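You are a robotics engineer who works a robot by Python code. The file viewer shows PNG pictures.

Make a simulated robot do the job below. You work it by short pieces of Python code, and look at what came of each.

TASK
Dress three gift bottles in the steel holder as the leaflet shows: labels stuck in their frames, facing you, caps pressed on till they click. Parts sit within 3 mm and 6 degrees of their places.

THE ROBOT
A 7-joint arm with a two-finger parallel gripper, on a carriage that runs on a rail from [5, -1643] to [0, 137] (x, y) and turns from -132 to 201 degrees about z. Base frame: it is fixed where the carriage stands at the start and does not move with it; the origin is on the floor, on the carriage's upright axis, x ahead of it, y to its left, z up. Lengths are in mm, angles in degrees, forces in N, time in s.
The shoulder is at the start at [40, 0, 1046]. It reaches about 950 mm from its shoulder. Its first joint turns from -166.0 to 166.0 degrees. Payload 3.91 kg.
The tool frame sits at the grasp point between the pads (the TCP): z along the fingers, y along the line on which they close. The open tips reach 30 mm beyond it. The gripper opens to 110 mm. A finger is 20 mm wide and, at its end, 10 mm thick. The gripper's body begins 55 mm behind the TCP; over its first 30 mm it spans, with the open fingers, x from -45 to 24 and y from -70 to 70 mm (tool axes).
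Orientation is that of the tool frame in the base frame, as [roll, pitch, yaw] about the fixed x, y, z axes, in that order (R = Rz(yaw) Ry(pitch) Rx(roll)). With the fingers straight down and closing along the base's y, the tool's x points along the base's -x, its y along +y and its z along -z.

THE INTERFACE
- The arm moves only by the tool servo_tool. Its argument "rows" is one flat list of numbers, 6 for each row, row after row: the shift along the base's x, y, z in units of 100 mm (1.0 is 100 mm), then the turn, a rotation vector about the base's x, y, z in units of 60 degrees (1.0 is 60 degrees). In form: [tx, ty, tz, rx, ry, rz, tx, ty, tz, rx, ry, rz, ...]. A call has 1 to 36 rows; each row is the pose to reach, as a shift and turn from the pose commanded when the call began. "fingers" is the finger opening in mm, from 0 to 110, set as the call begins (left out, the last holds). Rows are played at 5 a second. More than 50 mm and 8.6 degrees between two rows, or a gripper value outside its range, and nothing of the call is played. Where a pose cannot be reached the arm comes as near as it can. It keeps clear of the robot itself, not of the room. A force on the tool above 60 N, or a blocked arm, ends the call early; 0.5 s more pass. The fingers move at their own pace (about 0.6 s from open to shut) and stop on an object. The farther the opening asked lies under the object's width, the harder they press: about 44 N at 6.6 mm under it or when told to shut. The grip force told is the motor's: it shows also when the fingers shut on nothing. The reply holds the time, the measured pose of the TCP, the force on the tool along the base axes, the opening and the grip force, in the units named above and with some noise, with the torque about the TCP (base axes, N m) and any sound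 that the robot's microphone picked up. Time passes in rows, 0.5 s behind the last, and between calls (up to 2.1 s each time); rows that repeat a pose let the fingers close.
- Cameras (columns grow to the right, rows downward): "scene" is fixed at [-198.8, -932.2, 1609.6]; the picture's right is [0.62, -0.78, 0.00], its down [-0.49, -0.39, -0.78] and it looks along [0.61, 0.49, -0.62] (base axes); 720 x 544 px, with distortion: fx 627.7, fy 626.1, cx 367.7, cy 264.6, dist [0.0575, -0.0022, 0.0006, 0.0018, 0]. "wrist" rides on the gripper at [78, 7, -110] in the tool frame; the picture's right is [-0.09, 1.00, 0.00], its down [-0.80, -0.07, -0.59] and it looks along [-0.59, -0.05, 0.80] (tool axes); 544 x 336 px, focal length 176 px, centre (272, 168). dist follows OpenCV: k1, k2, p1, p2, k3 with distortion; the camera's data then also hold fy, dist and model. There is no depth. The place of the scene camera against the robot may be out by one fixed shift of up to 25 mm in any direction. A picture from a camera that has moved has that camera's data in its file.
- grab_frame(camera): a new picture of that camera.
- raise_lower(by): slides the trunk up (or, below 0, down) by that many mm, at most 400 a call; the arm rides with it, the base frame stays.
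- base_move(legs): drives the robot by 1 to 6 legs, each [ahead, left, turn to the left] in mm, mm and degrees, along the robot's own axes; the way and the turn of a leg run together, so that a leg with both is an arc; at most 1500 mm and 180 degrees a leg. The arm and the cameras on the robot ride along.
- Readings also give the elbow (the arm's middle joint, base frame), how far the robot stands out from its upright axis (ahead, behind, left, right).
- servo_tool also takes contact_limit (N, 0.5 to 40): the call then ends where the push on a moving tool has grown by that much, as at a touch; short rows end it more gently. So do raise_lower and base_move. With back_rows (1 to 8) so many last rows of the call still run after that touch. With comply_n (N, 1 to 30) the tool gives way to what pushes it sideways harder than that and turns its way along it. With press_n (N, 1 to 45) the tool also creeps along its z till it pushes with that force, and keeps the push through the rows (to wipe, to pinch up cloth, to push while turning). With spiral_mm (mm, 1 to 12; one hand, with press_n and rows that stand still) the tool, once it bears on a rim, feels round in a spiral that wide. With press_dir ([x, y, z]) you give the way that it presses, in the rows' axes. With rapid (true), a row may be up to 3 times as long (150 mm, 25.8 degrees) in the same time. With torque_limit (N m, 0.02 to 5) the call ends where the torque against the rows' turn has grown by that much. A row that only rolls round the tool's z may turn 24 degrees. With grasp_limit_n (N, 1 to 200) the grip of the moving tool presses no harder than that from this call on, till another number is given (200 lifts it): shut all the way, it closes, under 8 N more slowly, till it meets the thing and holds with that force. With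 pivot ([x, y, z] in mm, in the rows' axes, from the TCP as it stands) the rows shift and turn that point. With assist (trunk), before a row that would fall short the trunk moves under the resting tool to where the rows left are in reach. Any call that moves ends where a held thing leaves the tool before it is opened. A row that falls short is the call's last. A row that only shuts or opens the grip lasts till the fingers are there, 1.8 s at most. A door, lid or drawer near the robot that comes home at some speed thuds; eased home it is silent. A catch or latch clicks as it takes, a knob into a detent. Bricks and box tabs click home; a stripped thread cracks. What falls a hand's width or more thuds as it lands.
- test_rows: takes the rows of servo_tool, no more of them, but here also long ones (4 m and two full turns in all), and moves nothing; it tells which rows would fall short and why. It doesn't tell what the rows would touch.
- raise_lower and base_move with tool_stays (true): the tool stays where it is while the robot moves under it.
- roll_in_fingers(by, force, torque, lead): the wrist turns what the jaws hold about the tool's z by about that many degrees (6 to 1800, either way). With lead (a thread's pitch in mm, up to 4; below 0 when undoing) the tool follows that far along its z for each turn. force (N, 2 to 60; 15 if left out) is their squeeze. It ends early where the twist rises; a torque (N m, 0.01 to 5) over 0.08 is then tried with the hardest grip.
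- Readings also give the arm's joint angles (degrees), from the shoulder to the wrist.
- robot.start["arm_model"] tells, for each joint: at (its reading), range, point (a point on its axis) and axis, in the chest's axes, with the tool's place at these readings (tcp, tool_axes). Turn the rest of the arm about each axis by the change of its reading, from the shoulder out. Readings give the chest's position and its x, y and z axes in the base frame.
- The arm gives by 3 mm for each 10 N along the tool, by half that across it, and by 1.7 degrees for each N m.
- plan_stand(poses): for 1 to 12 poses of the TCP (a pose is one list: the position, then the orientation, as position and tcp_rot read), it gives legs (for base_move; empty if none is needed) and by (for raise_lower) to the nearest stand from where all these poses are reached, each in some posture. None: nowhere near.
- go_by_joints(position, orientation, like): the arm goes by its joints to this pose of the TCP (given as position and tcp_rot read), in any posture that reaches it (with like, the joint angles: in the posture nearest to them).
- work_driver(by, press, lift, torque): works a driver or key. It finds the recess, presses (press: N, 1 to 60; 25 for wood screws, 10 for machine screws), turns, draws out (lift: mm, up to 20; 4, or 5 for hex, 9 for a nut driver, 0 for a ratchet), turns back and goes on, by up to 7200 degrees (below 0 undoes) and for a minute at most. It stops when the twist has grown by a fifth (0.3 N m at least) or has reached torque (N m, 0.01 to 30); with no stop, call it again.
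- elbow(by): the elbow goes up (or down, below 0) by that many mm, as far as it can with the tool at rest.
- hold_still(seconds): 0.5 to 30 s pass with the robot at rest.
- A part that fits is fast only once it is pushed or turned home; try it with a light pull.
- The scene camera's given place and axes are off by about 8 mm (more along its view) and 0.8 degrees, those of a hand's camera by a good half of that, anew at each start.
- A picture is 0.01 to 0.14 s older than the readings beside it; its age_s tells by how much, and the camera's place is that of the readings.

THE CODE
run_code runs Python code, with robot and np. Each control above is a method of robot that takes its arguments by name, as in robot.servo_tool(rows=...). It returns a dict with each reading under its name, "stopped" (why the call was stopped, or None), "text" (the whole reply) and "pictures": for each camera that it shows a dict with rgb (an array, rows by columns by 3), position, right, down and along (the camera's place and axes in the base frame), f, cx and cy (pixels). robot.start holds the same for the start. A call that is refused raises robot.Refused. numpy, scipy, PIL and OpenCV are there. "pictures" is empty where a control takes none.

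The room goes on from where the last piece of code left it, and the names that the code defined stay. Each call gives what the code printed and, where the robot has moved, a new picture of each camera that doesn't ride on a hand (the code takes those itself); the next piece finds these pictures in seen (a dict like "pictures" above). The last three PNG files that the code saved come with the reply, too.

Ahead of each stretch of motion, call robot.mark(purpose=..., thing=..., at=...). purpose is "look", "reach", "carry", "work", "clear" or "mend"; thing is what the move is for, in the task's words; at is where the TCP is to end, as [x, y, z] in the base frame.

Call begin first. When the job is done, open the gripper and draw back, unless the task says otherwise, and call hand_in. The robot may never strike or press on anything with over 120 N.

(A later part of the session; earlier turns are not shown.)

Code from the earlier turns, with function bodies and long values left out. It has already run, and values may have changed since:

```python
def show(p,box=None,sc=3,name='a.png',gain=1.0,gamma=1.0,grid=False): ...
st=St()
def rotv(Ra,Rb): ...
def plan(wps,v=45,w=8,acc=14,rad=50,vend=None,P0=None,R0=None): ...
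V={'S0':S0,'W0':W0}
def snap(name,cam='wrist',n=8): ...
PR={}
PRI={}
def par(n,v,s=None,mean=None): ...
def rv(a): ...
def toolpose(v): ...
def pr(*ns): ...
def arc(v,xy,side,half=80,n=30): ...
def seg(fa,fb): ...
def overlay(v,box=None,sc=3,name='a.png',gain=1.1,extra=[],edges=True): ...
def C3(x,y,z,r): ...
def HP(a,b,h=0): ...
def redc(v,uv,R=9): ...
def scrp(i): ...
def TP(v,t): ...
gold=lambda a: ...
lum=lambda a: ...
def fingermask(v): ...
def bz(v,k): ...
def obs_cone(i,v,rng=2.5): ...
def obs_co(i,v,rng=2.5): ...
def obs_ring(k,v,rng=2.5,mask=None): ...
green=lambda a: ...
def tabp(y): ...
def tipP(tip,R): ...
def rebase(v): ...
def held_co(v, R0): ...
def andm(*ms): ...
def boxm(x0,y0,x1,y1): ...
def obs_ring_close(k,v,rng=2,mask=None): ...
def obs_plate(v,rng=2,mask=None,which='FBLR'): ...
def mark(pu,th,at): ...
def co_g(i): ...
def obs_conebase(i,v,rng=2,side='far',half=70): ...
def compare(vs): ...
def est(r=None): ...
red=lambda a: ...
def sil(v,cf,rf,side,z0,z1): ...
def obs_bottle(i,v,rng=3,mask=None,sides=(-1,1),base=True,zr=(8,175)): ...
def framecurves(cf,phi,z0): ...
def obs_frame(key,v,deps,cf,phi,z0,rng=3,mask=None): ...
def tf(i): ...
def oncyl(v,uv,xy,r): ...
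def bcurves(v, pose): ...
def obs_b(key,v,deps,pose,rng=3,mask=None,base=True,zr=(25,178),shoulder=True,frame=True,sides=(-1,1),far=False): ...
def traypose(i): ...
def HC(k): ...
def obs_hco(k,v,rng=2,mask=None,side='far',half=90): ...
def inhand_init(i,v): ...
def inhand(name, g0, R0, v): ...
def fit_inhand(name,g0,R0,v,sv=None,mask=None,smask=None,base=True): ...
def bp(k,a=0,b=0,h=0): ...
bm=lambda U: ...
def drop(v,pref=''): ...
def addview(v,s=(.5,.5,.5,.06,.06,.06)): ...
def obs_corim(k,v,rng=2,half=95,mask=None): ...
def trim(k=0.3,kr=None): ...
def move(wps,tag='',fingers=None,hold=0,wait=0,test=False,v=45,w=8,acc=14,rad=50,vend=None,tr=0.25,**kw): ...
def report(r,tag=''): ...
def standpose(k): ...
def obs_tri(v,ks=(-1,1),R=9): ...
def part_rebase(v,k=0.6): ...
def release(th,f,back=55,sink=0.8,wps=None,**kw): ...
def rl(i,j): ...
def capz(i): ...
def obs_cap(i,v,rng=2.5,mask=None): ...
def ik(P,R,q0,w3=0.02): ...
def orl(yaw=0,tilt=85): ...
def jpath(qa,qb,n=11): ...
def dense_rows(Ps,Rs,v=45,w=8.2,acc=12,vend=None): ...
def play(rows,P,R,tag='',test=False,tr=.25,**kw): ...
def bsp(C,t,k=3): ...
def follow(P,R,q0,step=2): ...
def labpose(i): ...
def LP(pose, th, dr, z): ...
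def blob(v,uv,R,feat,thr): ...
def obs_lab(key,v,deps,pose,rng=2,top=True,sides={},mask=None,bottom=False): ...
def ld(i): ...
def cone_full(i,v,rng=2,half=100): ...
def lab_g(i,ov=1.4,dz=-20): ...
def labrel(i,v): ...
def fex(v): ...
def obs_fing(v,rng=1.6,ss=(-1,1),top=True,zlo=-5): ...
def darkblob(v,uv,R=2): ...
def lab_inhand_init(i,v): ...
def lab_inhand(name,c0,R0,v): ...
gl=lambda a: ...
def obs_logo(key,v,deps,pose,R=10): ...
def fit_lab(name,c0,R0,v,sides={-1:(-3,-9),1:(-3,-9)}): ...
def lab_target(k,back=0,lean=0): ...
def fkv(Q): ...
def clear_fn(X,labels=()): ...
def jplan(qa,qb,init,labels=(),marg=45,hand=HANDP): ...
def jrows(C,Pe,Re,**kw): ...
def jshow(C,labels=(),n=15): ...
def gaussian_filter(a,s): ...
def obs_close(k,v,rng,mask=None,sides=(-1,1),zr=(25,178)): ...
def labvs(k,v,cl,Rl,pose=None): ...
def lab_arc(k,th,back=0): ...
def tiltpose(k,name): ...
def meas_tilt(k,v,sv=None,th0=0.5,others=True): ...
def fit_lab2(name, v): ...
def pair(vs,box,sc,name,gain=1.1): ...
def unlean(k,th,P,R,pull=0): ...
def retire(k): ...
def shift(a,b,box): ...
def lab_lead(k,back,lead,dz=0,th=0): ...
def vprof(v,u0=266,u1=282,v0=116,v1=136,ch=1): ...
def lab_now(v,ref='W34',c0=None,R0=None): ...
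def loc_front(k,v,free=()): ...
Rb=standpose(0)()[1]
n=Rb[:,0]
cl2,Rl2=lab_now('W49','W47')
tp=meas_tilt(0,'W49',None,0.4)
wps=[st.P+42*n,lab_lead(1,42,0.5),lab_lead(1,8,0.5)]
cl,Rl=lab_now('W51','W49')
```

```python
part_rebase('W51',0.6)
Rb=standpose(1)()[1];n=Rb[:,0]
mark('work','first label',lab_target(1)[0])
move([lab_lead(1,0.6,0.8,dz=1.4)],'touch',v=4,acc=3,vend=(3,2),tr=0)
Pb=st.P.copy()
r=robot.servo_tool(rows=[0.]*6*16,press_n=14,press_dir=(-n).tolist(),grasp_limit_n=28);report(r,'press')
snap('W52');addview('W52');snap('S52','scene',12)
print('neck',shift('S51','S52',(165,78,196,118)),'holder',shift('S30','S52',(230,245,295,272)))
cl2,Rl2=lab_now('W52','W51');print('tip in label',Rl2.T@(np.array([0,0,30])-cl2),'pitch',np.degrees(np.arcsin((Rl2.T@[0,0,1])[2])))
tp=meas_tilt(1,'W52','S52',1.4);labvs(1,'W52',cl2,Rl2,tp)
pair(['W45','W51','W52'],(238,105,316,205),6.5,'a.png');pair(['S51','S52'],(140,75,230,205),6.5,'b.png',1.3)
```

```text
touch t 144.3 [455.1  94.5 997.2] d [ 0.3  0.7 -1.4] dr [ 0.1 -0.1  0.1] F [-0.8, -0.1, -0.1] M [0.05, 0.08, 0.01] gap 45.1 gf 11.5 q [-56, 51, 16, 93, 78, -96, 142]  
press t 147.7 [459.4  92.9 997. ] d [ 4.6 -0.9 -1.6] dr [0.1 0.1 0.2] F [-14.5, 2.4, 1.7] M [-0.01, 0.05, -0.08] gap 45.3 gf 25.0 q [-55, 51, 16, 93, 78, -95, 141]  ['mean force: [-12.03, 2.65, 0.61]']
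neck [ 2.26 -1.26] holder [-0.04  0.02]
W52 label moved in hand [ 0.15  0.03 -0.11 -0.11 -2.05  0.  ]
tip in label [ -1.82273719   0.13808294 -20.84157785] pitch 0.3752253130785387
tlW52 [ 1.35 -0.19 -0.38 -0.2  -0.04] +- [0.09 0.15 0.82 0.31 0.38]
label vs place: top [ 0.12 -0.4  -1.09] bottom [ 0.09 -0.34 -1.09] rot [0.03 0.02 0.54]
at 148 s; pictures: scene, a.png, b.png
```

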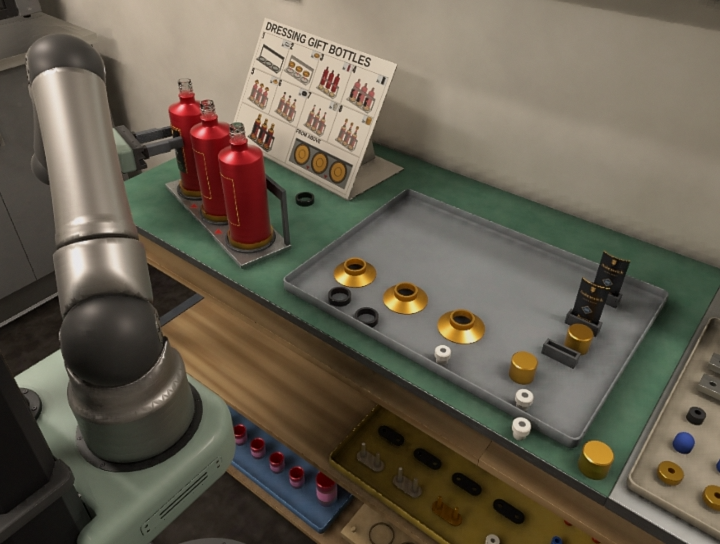

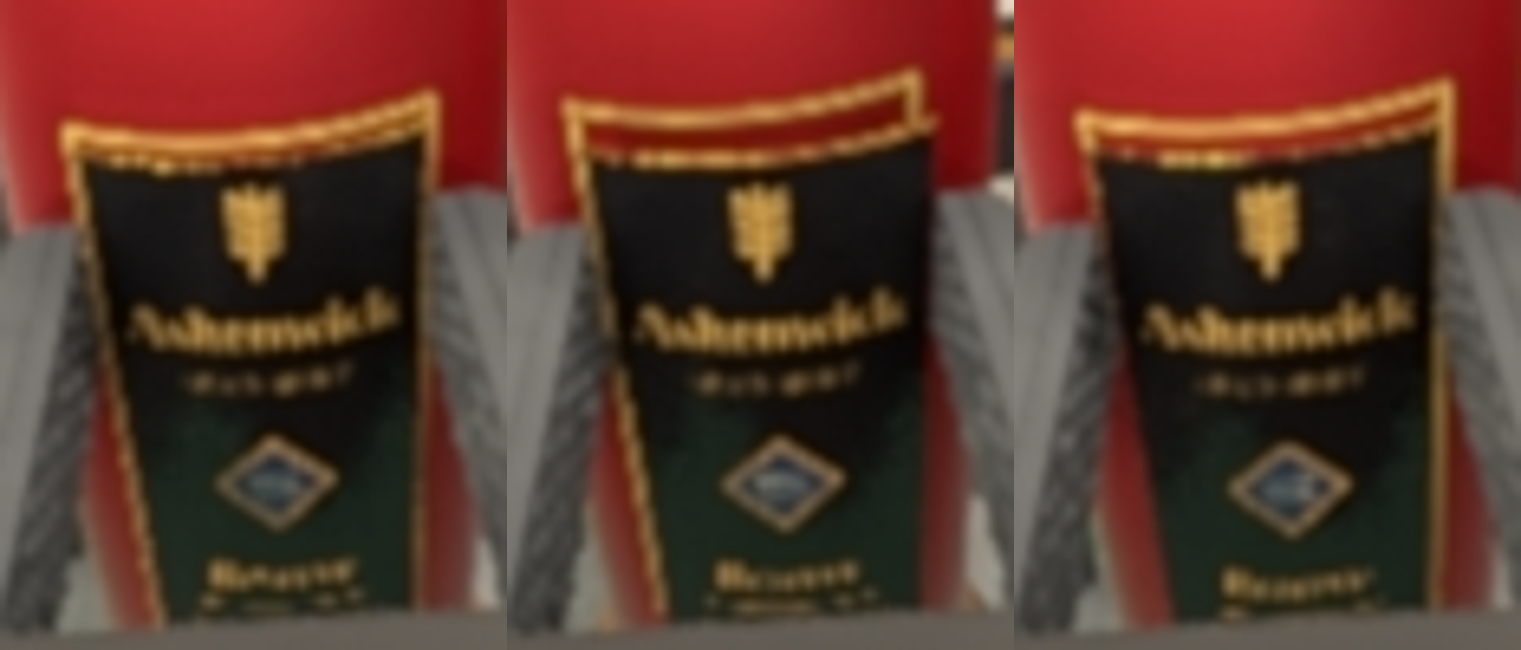

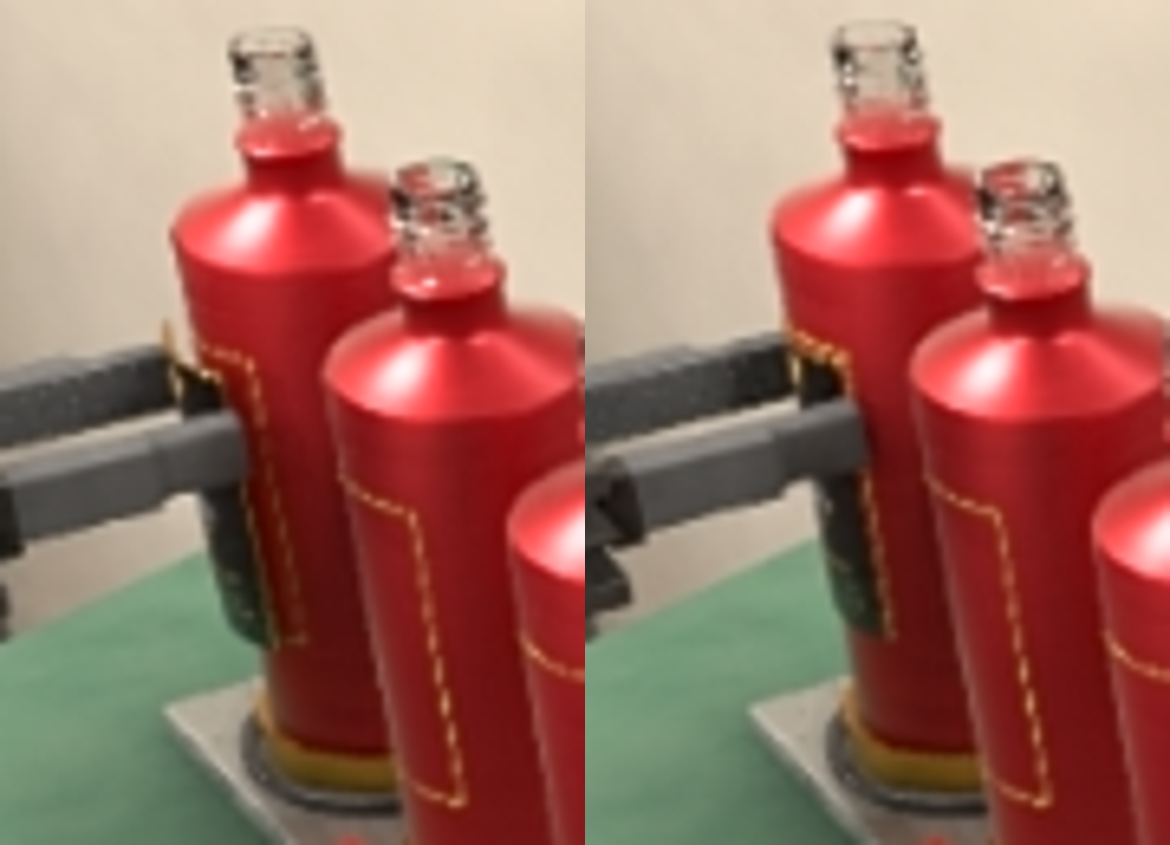

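```python
cl,Rl=cl2,Rl2
st.P=Pb-n*(3.3+6.5)
move([st.P+5.5*n],'unload',v=3,acc=3,tr=0,hold=2)
snap('W53');addview('W53');snap('S53','scene',8)
P1,R1=unlean(1,1.35,st.P+0.8*n,st.R)
move([st.P+0.8*n,(P1,R1),(P1+2.5*n,R1)],'pull',v=1.2,acc=2,rad=.3,tr=0,wait=1,hold=3,grasp_limit_n=4)
snap('W54');addview('W54');snap('S54','scene',12)
print('neck',shift('S51','S53',(165,78,196,118)),shift('S51','S54',(165,78,196,118)))
for v in['W52','W53','W54']:
    vs,p=vprof(v);m=vs<127.5;w=np.clip(p-90,0,None)*m
    print(v,'frame top',((vs*w).sum()/w.sum()).round(2),fit_lab2('tmp',v));drop(v,'tmp')
pair(['W52','W53','W54'],(238,105,316,205),6.5,'a.png');pair(['S52','S54'],(140,75,230,205),6.5,'b.png',1.3)
```

```text
unload t 148.8 [459.1  92.6 997.5] d [ 0.1  0.1 -1.1] dr [ 0.2 -0.1  0.3] F [-2.7, 1.1, -0.8] M [0.09, 0.0, 0.09] gap 45.3 gf 25.2 q [-55, 51, 16, 93, 77, -95, 142]  ['mean force: [-2.63, 1.52, 0.53]']
pull t 150.9 [454.5  93.8 996.1] d [ 1.7 -0.6 -0.2] dr [-0.2 -0.1 -0. ] F [0.2, 0.2, -0.7] M [0.02, -0.01, -0.02] gap 45.9 gf 6.2 q [-56, 51, 16, 93, 77, -97, 142]  ['mean force: [0.37, 0.01, -0.13]']
neck [ 2.39 -1.07] [0.26 0.  ]
W52 frame top 123.99 (array([279.85, 179.72]), array([276.64, 138.94]))
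W53 frame top 123.95 (array([279.84, 179.74]), array([276.62, 138.94]))
W54 frame top 123.6 (array([279.88, 179.88]), array([276.63, 138.88]))
at 151 s; pictures: scene, a.png, b.png
```

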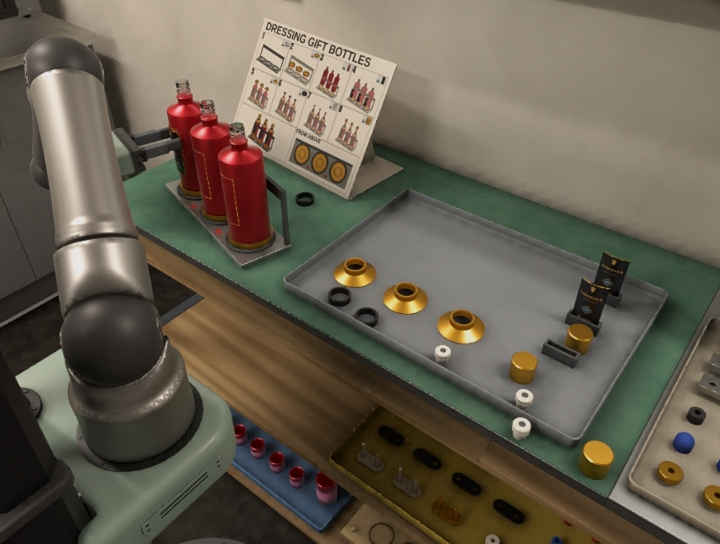

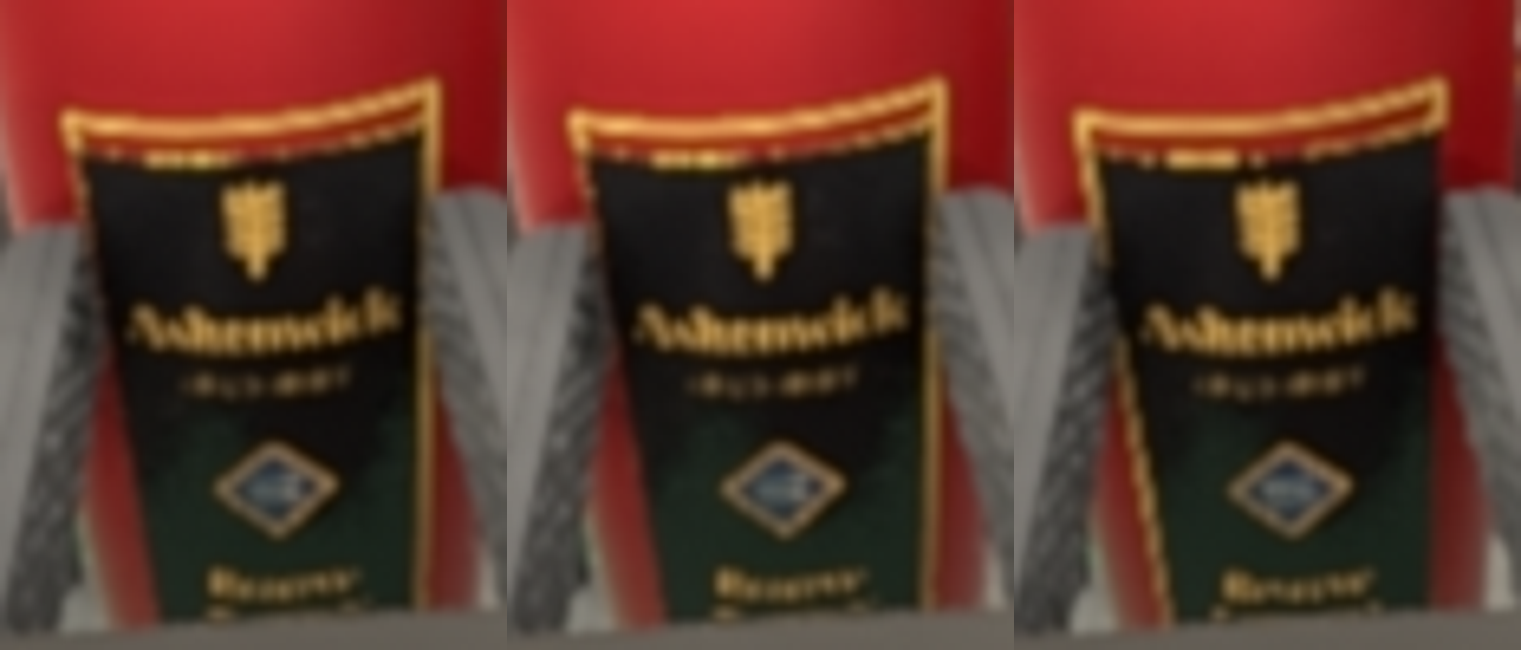

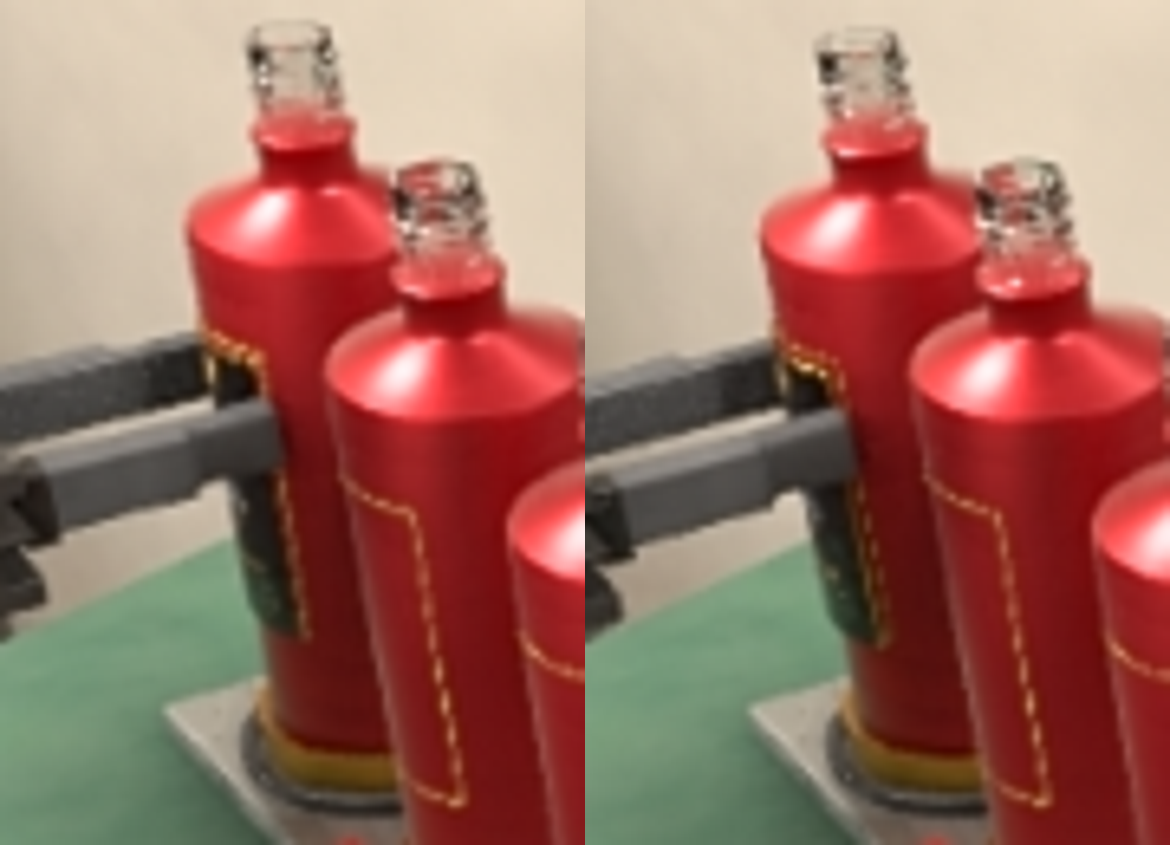

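View /workdir/runs/start0/leaf.png

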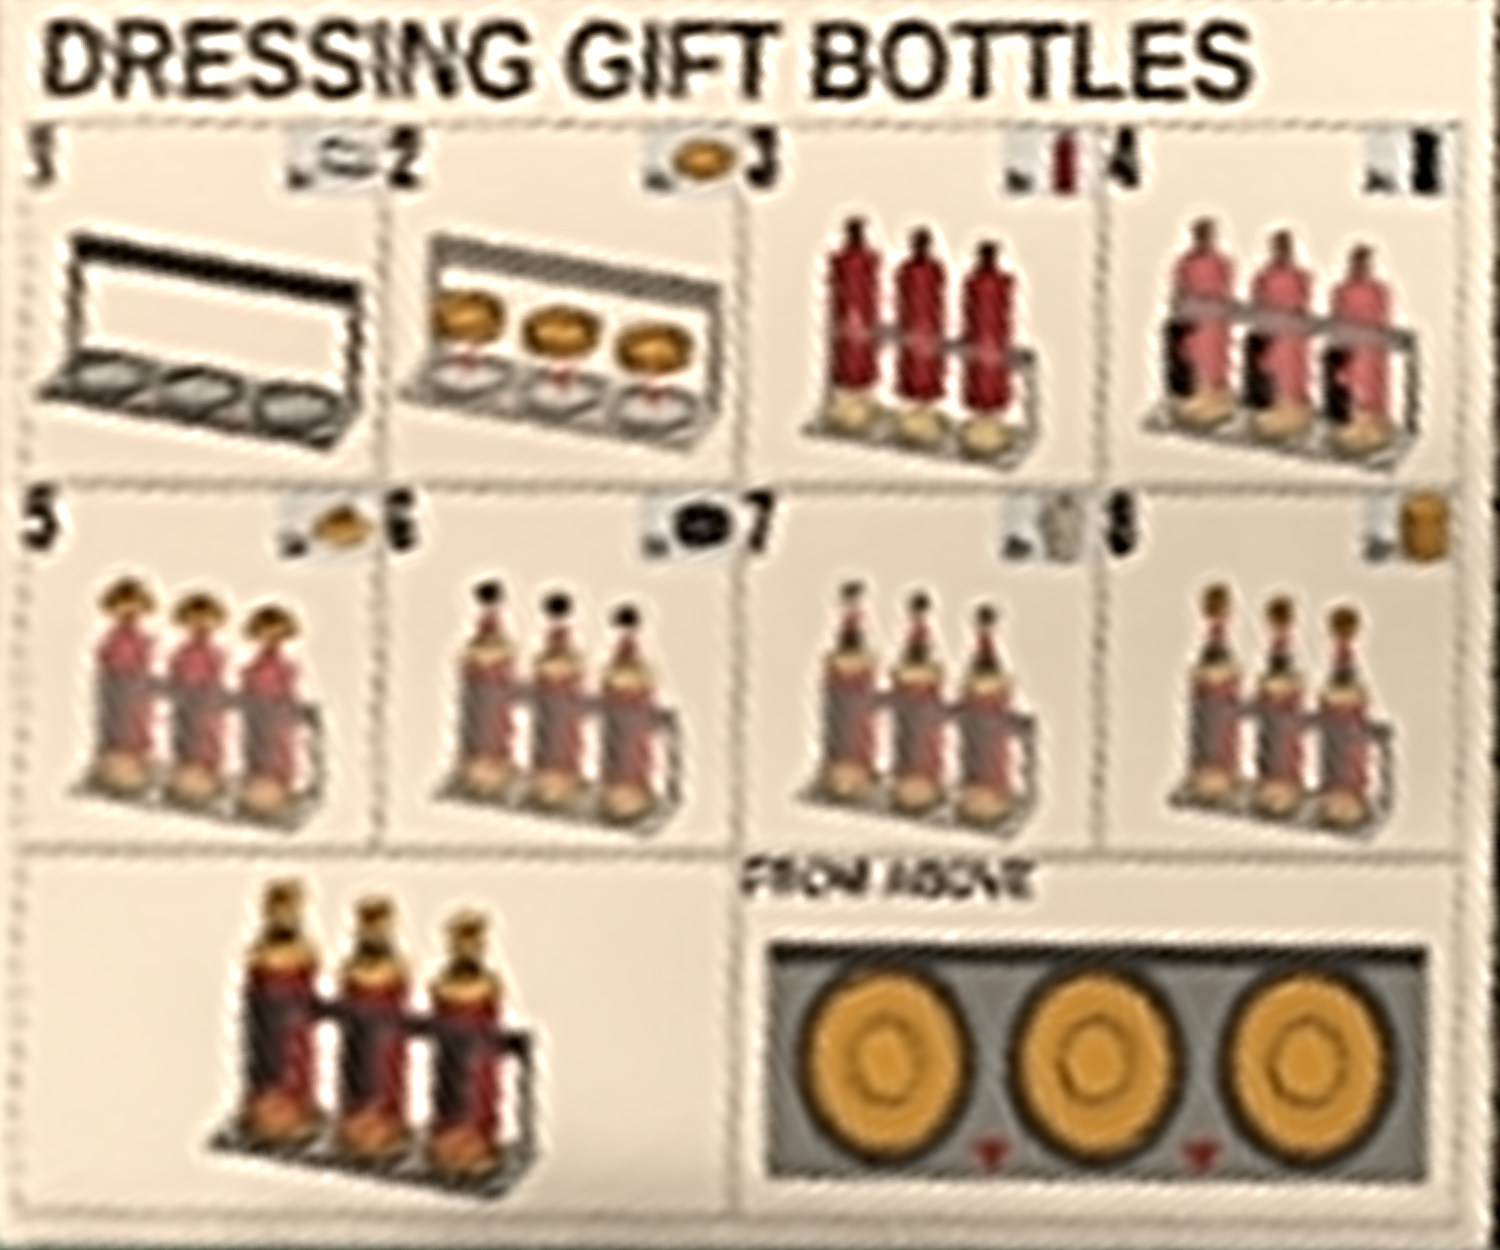

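```python
import inspect
show(V['W54'],None,2.5,'a.png');show(V['S54'],None,2,'b.png')
print({k:(v if k not in('pictures','arm_model') else '..') for k,v in robot.start.items()})
loc_front(1,'W54');labvs(1,'W54',cl,Rl)
print(PR['sb1'],PR['sb0'],PR['sb-1'],PR['frd'],PR['lad'])
```

```text
{'stopped': None, 'text': 'time_s: 0.0\nposition: [111.0, -418.4, 1194.6]\ntcp_rot: [-180.0, 0.1, -180.0]\nforce: [0.5, 0.3, 0.0]\nmoment: [0.02, 0.02, 0.02]\nfinger_gap: 110.3\ngripper_force: 0.1\njoint angles: [39.5, 5.5, -44.3, 95.7, 3.9, 80.4, -84.2]\nelbow: [70.5, -61.1, 1424.6]\ntrunk travel left (down, up): [-491.0, 99.0]\nrobot x, y, heading: [2.5, -1.2, 0.1]\nstands out: [209.0, 209.0, 347.0, 1854.0]\nchest position: [0.7, -1.0, 1046.7]\nchest axes: [[1.0, 0.0, 0.0], [0.0, 1.0, 0.0], [0.0, 0.0, 1.0]]', 'time_s': 0.0, 'position': [111.0, -418.4, 1194.6], 'tcp_rot': [-180.0, 0.1, -180.0], 'force': [0.5, 0.3, 0.0], 'moment': [0.02, 0.02, 0.02], 'finger_gap': 110.3, 'gripper_force': 0.1, 'joint angles': [39.5, 5.5, -44.3, 95.7, 3.9, 80.4, -84.2], 'elbow': [70.5, -61.1, 1424.6], 'trunk travel left (down, up)': [-491.0, 99.0], 'robot x, y, heading': [2.5, -1.2, 0.1], 'stands out': [209.0, 209.0, 347.0, 1854.0], 'chest position': [0.7, -1.0, 1046.7], 'chest axes': [[1.0, 0.0, 0.0], [0.0, 1.0, 0.0], [0.0, 0.0, 1.0]], 'pictures': '..', 'arm_model': '..'}
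[-1.05  0.27  0.06 -0.03 -0.03  0.01]
label vs place: top [ 2.24  0.18 -0.47] bottom [ 1.8   0.24 -0.46] rot [ 0.04  0.26 -0.  ]
[ 2.75485039e+00 -7.01271965e-02  1.62631287e+02] [  1.27980703   0.24174054 164.87609019] [  1.19539374  -0.74514129 166.39533568] [ 35.29294439  53.14240961 153.53420007] [22.15853881  1.99836901 96.20541708]
at 151 s; pictures: a.png, b.png
```

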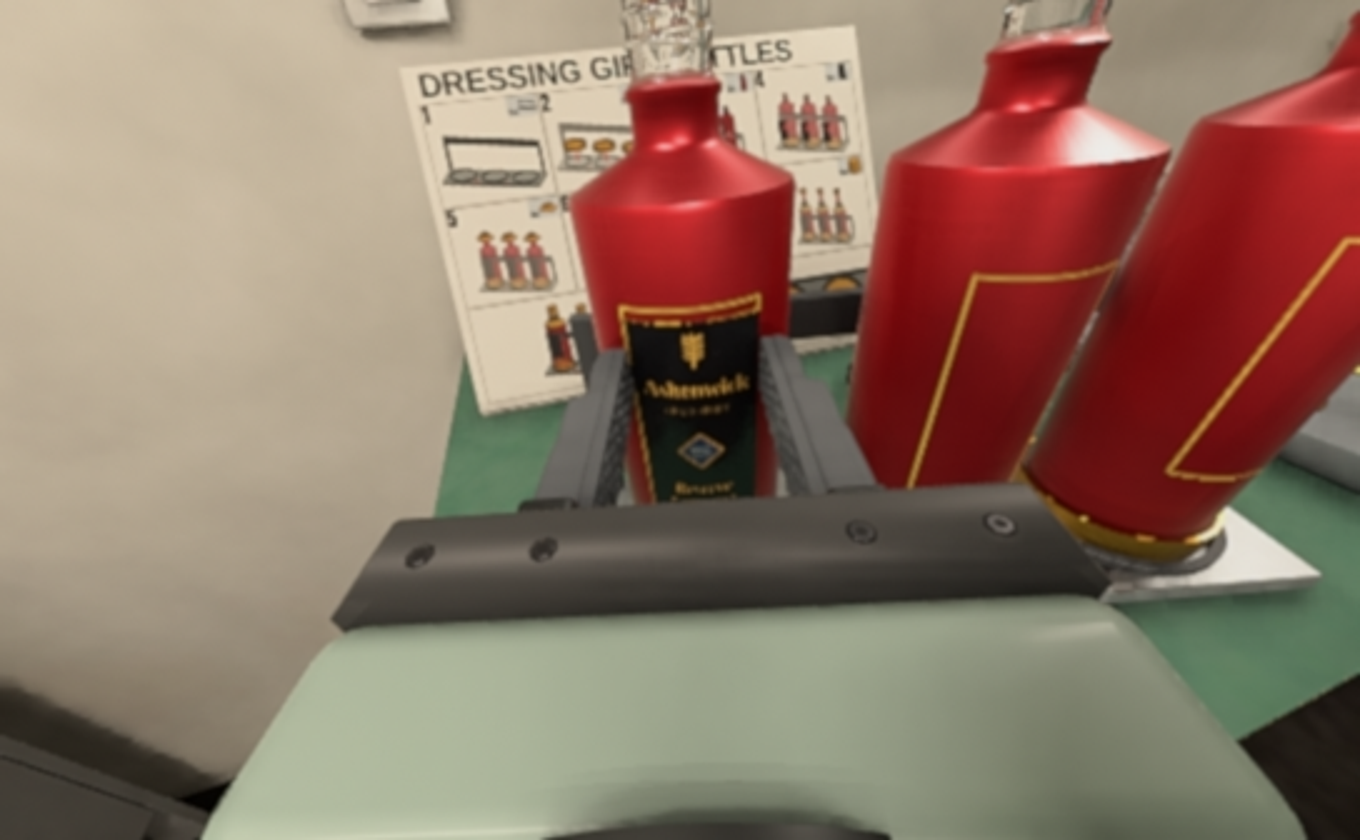

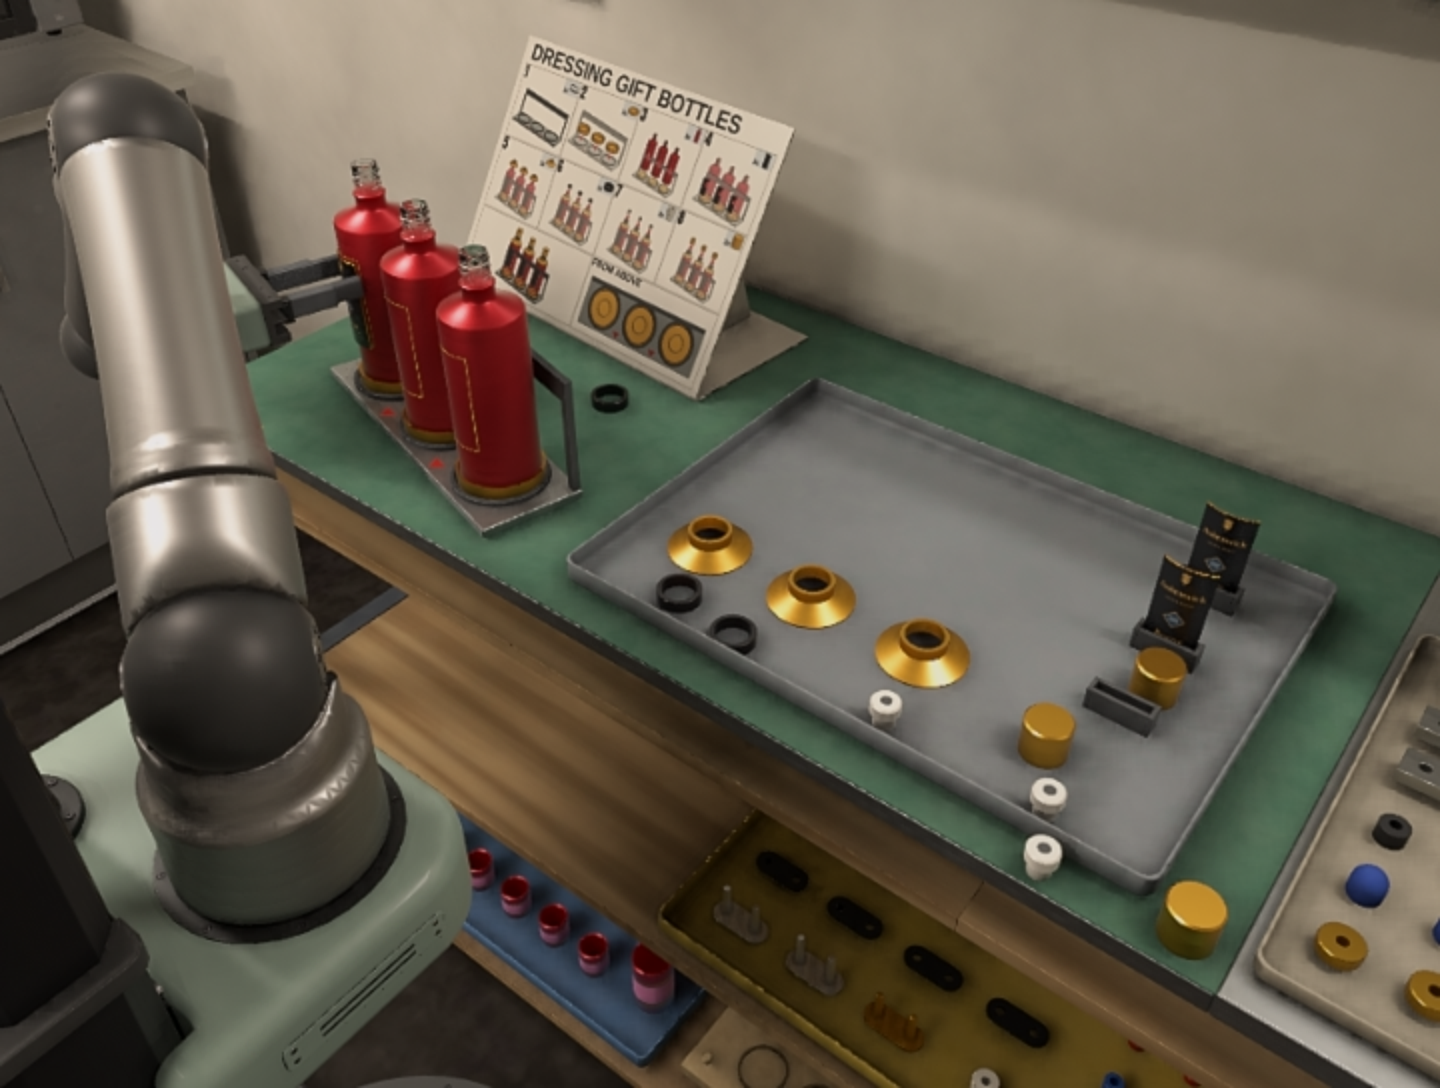

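```python
for tag,P,R,r in st.log:
    if r['time_s']>100:
        P2=est(r);print(tag,r['time_s'],P2.round(1),'F',r['force'],'M',r['moment'],r['finger_gap'],r['gripper_force'],(r['stopped'] or '')[:60],[l for l in r['text'].split('\n') if 'mean' in l or 'press' in l or 'sound' in l])
```

```text
to label 103.7 [ 475.3 -762.6  961.4] F [0.3, -0.1, -0.4] M [-0.02, 0.01, -0.02] 62.4 0.1  []
at label 106.3 [ 513.4 -761.6  932.9] F [0.5, -0.2, 0.2] M [-0.02, 0.0, -0.02] 62.4 0.1  []
grip 108.0 [ 512.7 -761.3  933.1] F [-0.6, 0.2, 0.1] M [-0.03, -0.02, 0.01] 45.5 11.7  ['mean force: [0.22, 0.07, 0.03]']
lift 109.4 [ 511.7 -760.5  970.9] F [0.6, 0.7, 0.6] M [-0.01, 0.01, 0.06] 45.4 11.7  []
carry 115.3 [424.  102.2 998. ] F [-0.3, 0.1, -0.7] M [0.0, 0.04, 0.02] 45.5 11.9  []
touch 117.7 [ 453.4   94.5 1000. ] F [-1.5, 0.6, 0.5] M [-0.01, -0.04, -0.01] 45.6 11.8  ['mean force: [-1.11, 0.64, 0.21]']
press 119.3 [ 457.9   93.  1005.3] F [-1.2, -0.2, 0.5] M [-0.01, 0.0, 0.02] 45.6 11.7 stopped in row 6: the force on the tool changed by as much a []
slide 120.4 [ 457.6   93.1 1003.4] F [-3.0, 0.2, -0.2] M [0.05, -0.01, -0.03] 45.6 12.1  ['mean force: [-2.29, 0.57, 0.09]']
press 122.0 [ 459.1   92.7 1003.2] F [-8.2, 1.9, 0.3] M [0.0, -0.01, -0.03] 45.6 11.7  ['mean force: [-8.14, 2.04, -0.12]']
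pull 123.7 [453.8  94.  997.9] F [-0.5, -0.2, 0.2] M [0.0, 0.0, 0.0] 45.3 11.7  ['mean force: [-0.04, 0.02, -0.12]']
back 124.6 [446.3  96.4 998. ] F [-0.1, 0.4, -0.5] M [0.0, -0.01, 0.0] 45.3 11.5  []
touch 126.5 [456.5  93.4 997.9] F [-1.3, 0.5, 1.1] M [0.03, 0.06, -0.01] 45.3 11.9  ['mean force: [-2.61, 0.67, 0.66]']
pull 127.8 [454.2  94.3 998. ] F [0.7, -0.1, 0.2] M [0.02, 0.02, 0.01] 45.3 11.3  ['mean force: [0.11, 0.0, -0.5]']
lean 129.3 [ 458.3   92.9 1000. ] F [-4.0, 2.3, -2.4] M [0.06, 0.14, 0.04] 45.3 10.9  ['mean force: [-3.68, 1.16, -2.83]']
press 130.7 [ 459.5   92.9 1000.3] F [-11.4, 4.2, -0.3] M [-0.01, 0.03, 0.03] 45.4 11.4  ['mean force: [-9.81, 2.87, -1.98]']
pull 132.2 [456.5  93.3 998.4] F [-1.2, 0.6, 1.0] M [-0.02, 0.02, 0.01] 45.0 11.9  ['mean force: [-1.36, 0.77, -0.56]']
pull 133.7 [452.4  94.3 998.6] F [-0.1, 0.1, -0.3] M [0.0, 0.0, 0.0] 45.0 11.4  ['mean force: [0.24, 0.07, -0.04]']
to M 135.9 [410.7 -16.8 998.2] F [0.5, -0.4, -0.3] M [0.02, -0.01, 0.0] 45.0 11.6  []
touch 138.0 [422.3 -19.6 997. ] F [-1.5, 0.5, 1.0] M [0.04, 0.07, 0.02] 45.0 11.6  ['mean force: [-1.61, 1.36, 0.18]']
pull 140.8 [418.1 -17.3 996.8] F [0.3, 0.2, -0.1] M [0.01, -0.03, -0.03] 45.7 5.7  ['mean force: [-0.17, 0.11, -0.41]']
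to L 143.2 [447.8  94.6 998.3] F [-0.9, -0.1, -0.2] M [-0.02, -0.02, 0.0] 45.1 11.6  []
touch 144.3 [455.1  94.5 997.2] F [-0.8, -0.1, -0.1] M [0.05, 0.08, 0.01] 45.1 11.5  []
press 147.7 [459.4  92.9 997. ] F [-14.5, 2.4, 1.7] M [-0.01, 0.05, -0.08] 45.3 25.0  ['mean force: [-12.03, 2.65, 0.61]']
unload 148.8 [459.1  92.6 997.5] F [-2.7, 1.1, -0.8] M [0.09, 0.0, 0.09] 45.3 25.2  ['mean force: [-2.63, 1.52, 0.53]']
pull 150.9 [454.5  93.8 996.1] F [0.2, 0.2, -0.7] M [0.02, -0.01, -0.02] 45.9 6.2  ['mean force: [0.37, 0.01, -0.13]']
at 151 s; pictures: none, as the robot has not moved
```

```python
part_rebase('W54',0.5)
P1,R1=lab_target(1,20);P2,R2=lab_target(1,0);P3,R3=lab_arc(1,1.35)
print(st.P.round(1),P2.round(1),P3.round(1),rotv(st.R,R2).round(2))
mark('work','label',P3)
rows1,_,_=plan([(P1,R1)],v=12,acc=8)
rows2,_,_=plan([(P2,R2),(P3,R3)],v=10,acc=6,rad=1,vend=(6,2.0),P0=P1,R0=R1)
rows2=np.c_[rows2[:,:3]+(P1-st.P)/100,np.array([rotv(st.R,rv(60*x)@R1)/60 for x in rows2[:,3:]])]
rows=np.vstack([rows1,rows2,rows2[-1:],rows2[-1:]]);print(len(rows))
r=robot.servo_tool(rows=rows.ravel().tolist(),fingers=30,grasp_limit_n=14);st.P,st.R=P3,R3;report(r,'offer');print([l for l in r['text'].split('\n') if 'mean' in l])
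snap('W55');addview('W55');snap('S55','scene');show(V['W55'],(200,60,360,220),7,'a.png')
```

```text
[453.1  94.2 996.2] [455.5  93.6 996.7] [458.5  92.7 999. ] [ 0.02  0.18 -0.  ]
11
offer t 153.2 [459.3  92.9 998.1] d [ 0.8  0.2 -0.9] dr [-0.  -0.1  0.3] F [-0.8, 0.4, -0.5] M [-0.01, -0.03, 0.02] gap 45.0 gf 12.3 q [-55, 51, 16, 93, 78, -95, 141]  ['mean force: [-1.94, 0.86, 0.17]']
['mean force: [-1.94, 0.86, 0.17]']
at 153 s; pictures: scene, a.png
```

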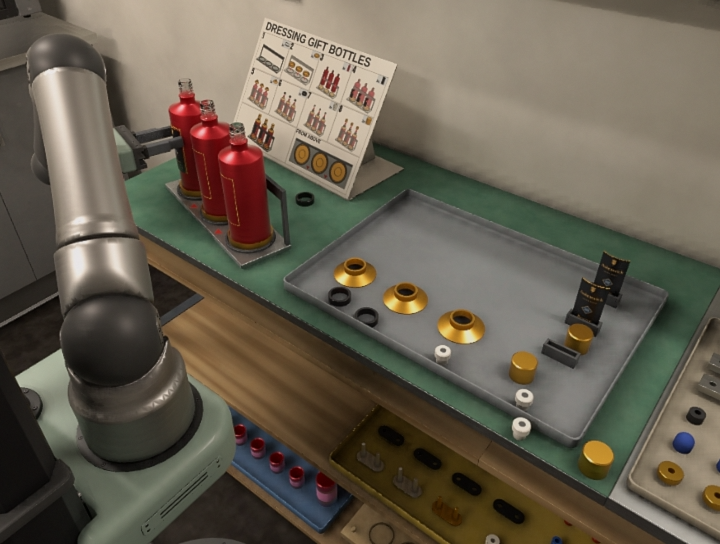

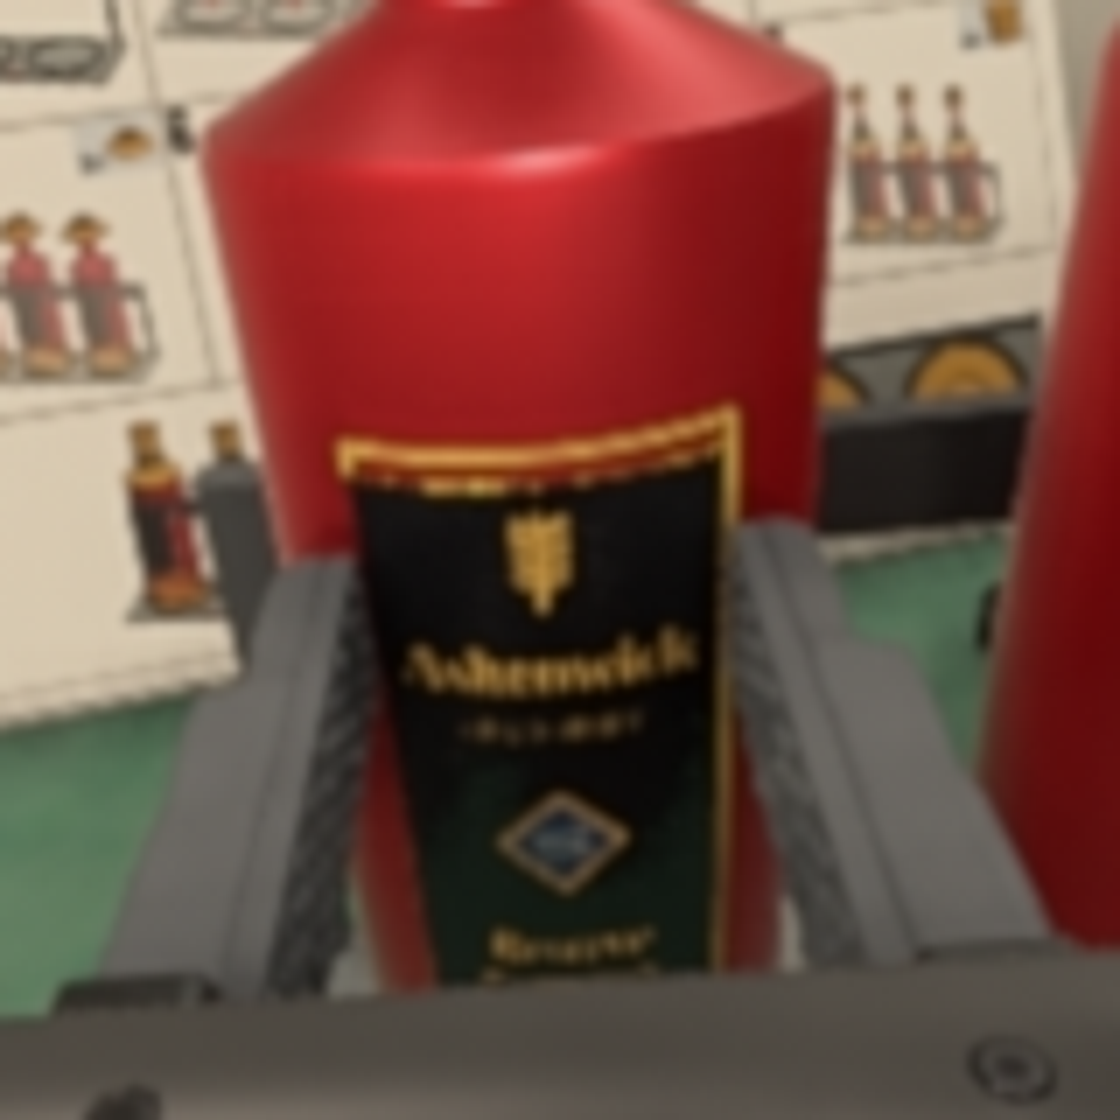

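```python
addview('S55') if 'v_S55' not in PR else None
tp=meas_tilt(1,'W55',None,1.3)
c2,R2l=lab_now('W55','W54')
labvs(1,'W55',c2,R2l,tp)
print((PR['v_W55']-PRI['v_W55'][0]).round(2), toolpose('W55')[0].round(1))
```

```text
tlW55 [ 1.38 -0.24 -0.08 -0.22 -0.02] +- [0.09 0.17 0.87 0.36 0.38]
W55 label moved in hand [-0.01  0.01  0.01 -0.05  0.17  0.  ]
label vs place: top [ 0.78 -0.51 -0.33] bottom [ 0.25 -0.21 -0.33] rot [0.18 0.31 0.31]
[-1.17 -0.16  0.6   0.02 -0.04 -0.07] [458.1  92.7 998.7]
at 153 s; pictures: none, as the robot has not moved
```

```python
mark('work','label',P3)
r=robot.servo_tool(rows=[0.]*6*5,press_n=8,grasp_limit_n=20);report(r,'press');print(r['text'])
snap('W56');addview('W56');snap('S56','scene')
tp=meas_tilt(1,'W56',None,1.3)
c2,R2l=lab_now('W56','W54')
labvs(1,'W56',c2,R2l,tp);show(V['W56'],(200,60,360,220),7,'a.png')
```

```text
press t 154.4 [459.6  92.7 998.1] d [ 1.1  0.1 -1. ] dr [-0.1 -0.1  0.2] F [-8.1, 2.0, 0.2] M [-0.04, 0.03, -0.05] gap 45.2 gf 20.4 q [-55, 51, 16, 93, 78, -95, 141]  ['mean force: [-6.57, 1.7, 0.26]']
time_s: 154.4
position: [458.5, 92.6, 998.2]
tcp_rot: [170.5, -89.1, -8.1]
force: [-8.1, 2.0, 0.2]
mean force: [-6.57, 1.7, 0.26]
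moment: [-0.04, 0.03, -0.05]
finger_gap: 45.2
gripper_force: 20.4
joint angles: [-55.0, 50.7, 16.4, 93.2, 77.5, -95.1, 141.2]
elbow: [212.5, -98.8, 1256.2]
joints allow a turn about the tool's z of: [30.0, -310.0]
trunk travel left (down, up): [-491.0, 99.0]
robot x, y, heading: [0.9, -361.1, 0.3]
stands out: [497.0, 209.0, 709.0, 1492.0]
chest position: [0.6, -361.7, 1045.4]
chest axes: [[1.0, 0.0009, 0.0006], [-0.0009, 1.0, -0.0002], [-0.0006, 0.0002, 1.0]]
tlW56 [ 1.43 -0.18  0.03 -0.24 -0.  ] +- [0.09 0.17 0.85 0.36 0.38]
W56 label moved in hand [-0.01  0.01  0.   -0.05  0.22  0.  ]
label vs place: top [ 0.63 -0.61 -0.31] bottom [-0.08 -0.32 -0.3 ] rot [0.17 0.43 0.1 ]
at 154 s; pictures: scene, a.png
```

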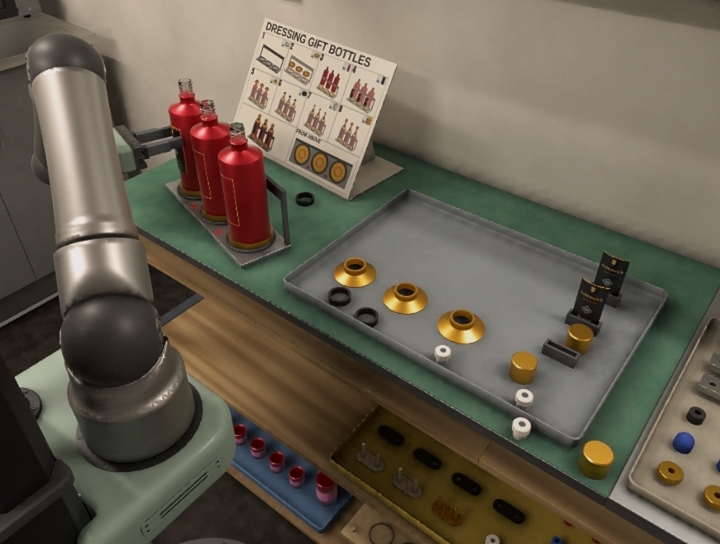

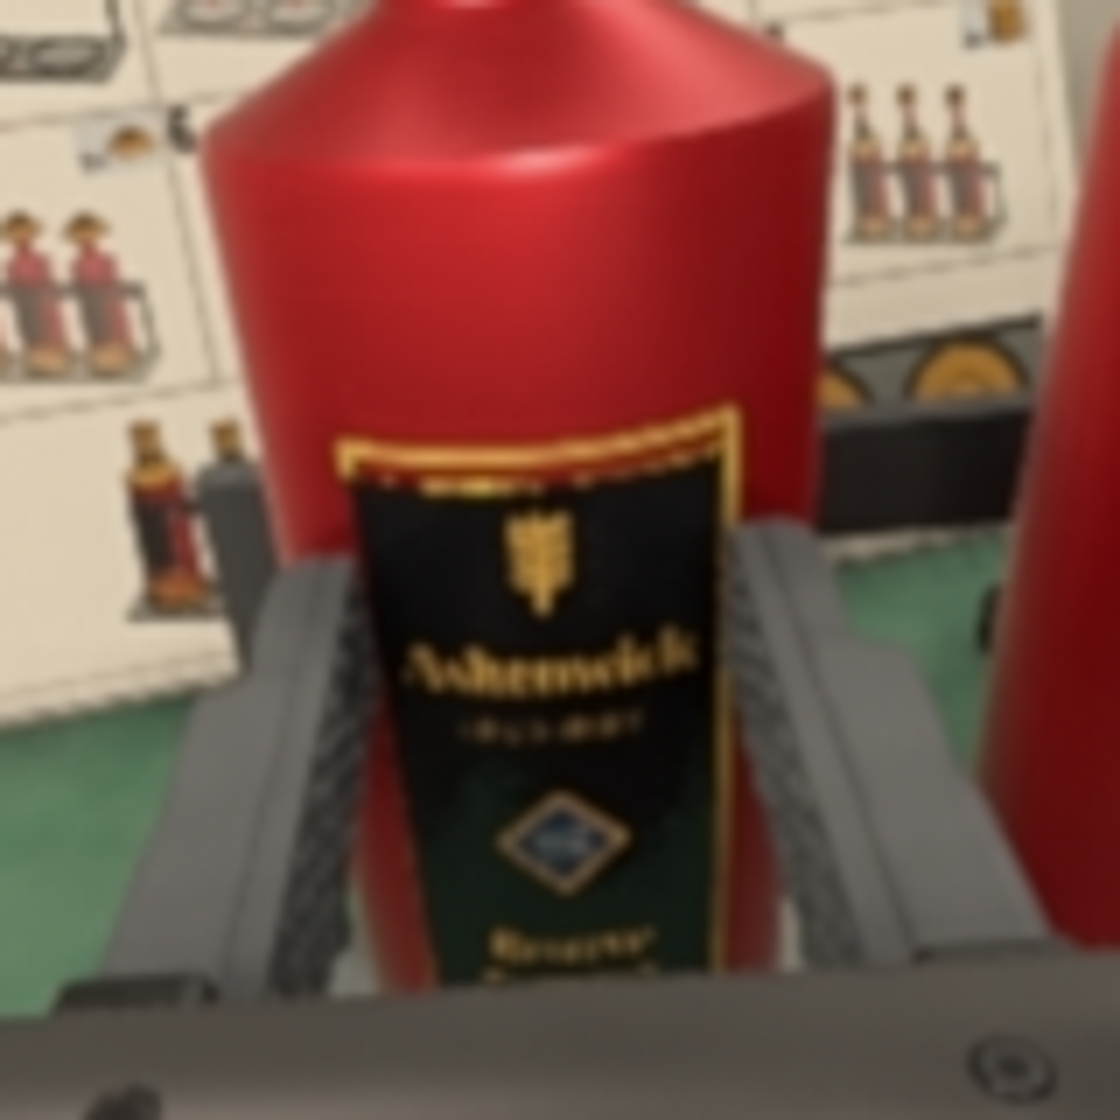

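```python
st.P=st.P+3.3*st.R[:,2]
Pb=st.P-34*st.R[:,2]*np.array([1,1,0])
rows,P,R=plan([Pb],v=16,acc=5);mark('clear','label',Pb)
rows=np.vstack([np.zeros((2,6)),rows])
r=robot.servo_tool(rows=rows.ravel().tolist(),fingers=58);st.P,st.R=P,R;report(r,'clear');print(r['text'])
snap('W57');addview('W57');snap('S57','scene');show(V['W57'],(150,40,400,230),5,'a.png');show(V['S57'],(120,60,320,290),5,'b.png')
```

```text
clear t 156.9 [430.8 101.8 997.5] d [ 1.5 -0.3 -1.5] dr [-0.1 -0.1  0.2] F [0.2, -0.6, -0.3] M [-0.01, 0.0, 0.04] gap 58.3 gf 0.0 q [-57, 51, 18, 94, 79, -98, 142]  
time_s: 156.9
position: [429.4, 101.7, 996.8]
tcp_rot: [172.3, -89.1, -9.9]
force: [0.2, -0.6, -0.3]
moment: [-0.01, 0.0, 0.04]
finger_gap: 58.3
gripper_force: 0.0
joint angles: [-57.3, 50.7, 17.5, 93.8, 79.3, -97.8, 141.8]
elbow: [202.8, -87.7, 1258.7]
joints allow a turn about the tool's z of: [30.0, -310.0]
trunk travel left (down, up): [-491.0, 99.0]
robot x, y, heading: [0.9, -361.1, 0.2]
stands out: [470.0, 209.0, 709.0, 1492.0]
chest position: [1.2, -361.8, 1045.4]
chest axes: [[1.0, 0.0007, 0.0], [-0.0007, 1.0, 0.0], [0.0, 0.0, 1.0]]
at 157 s; pictures: scene, a.png, b.png
```

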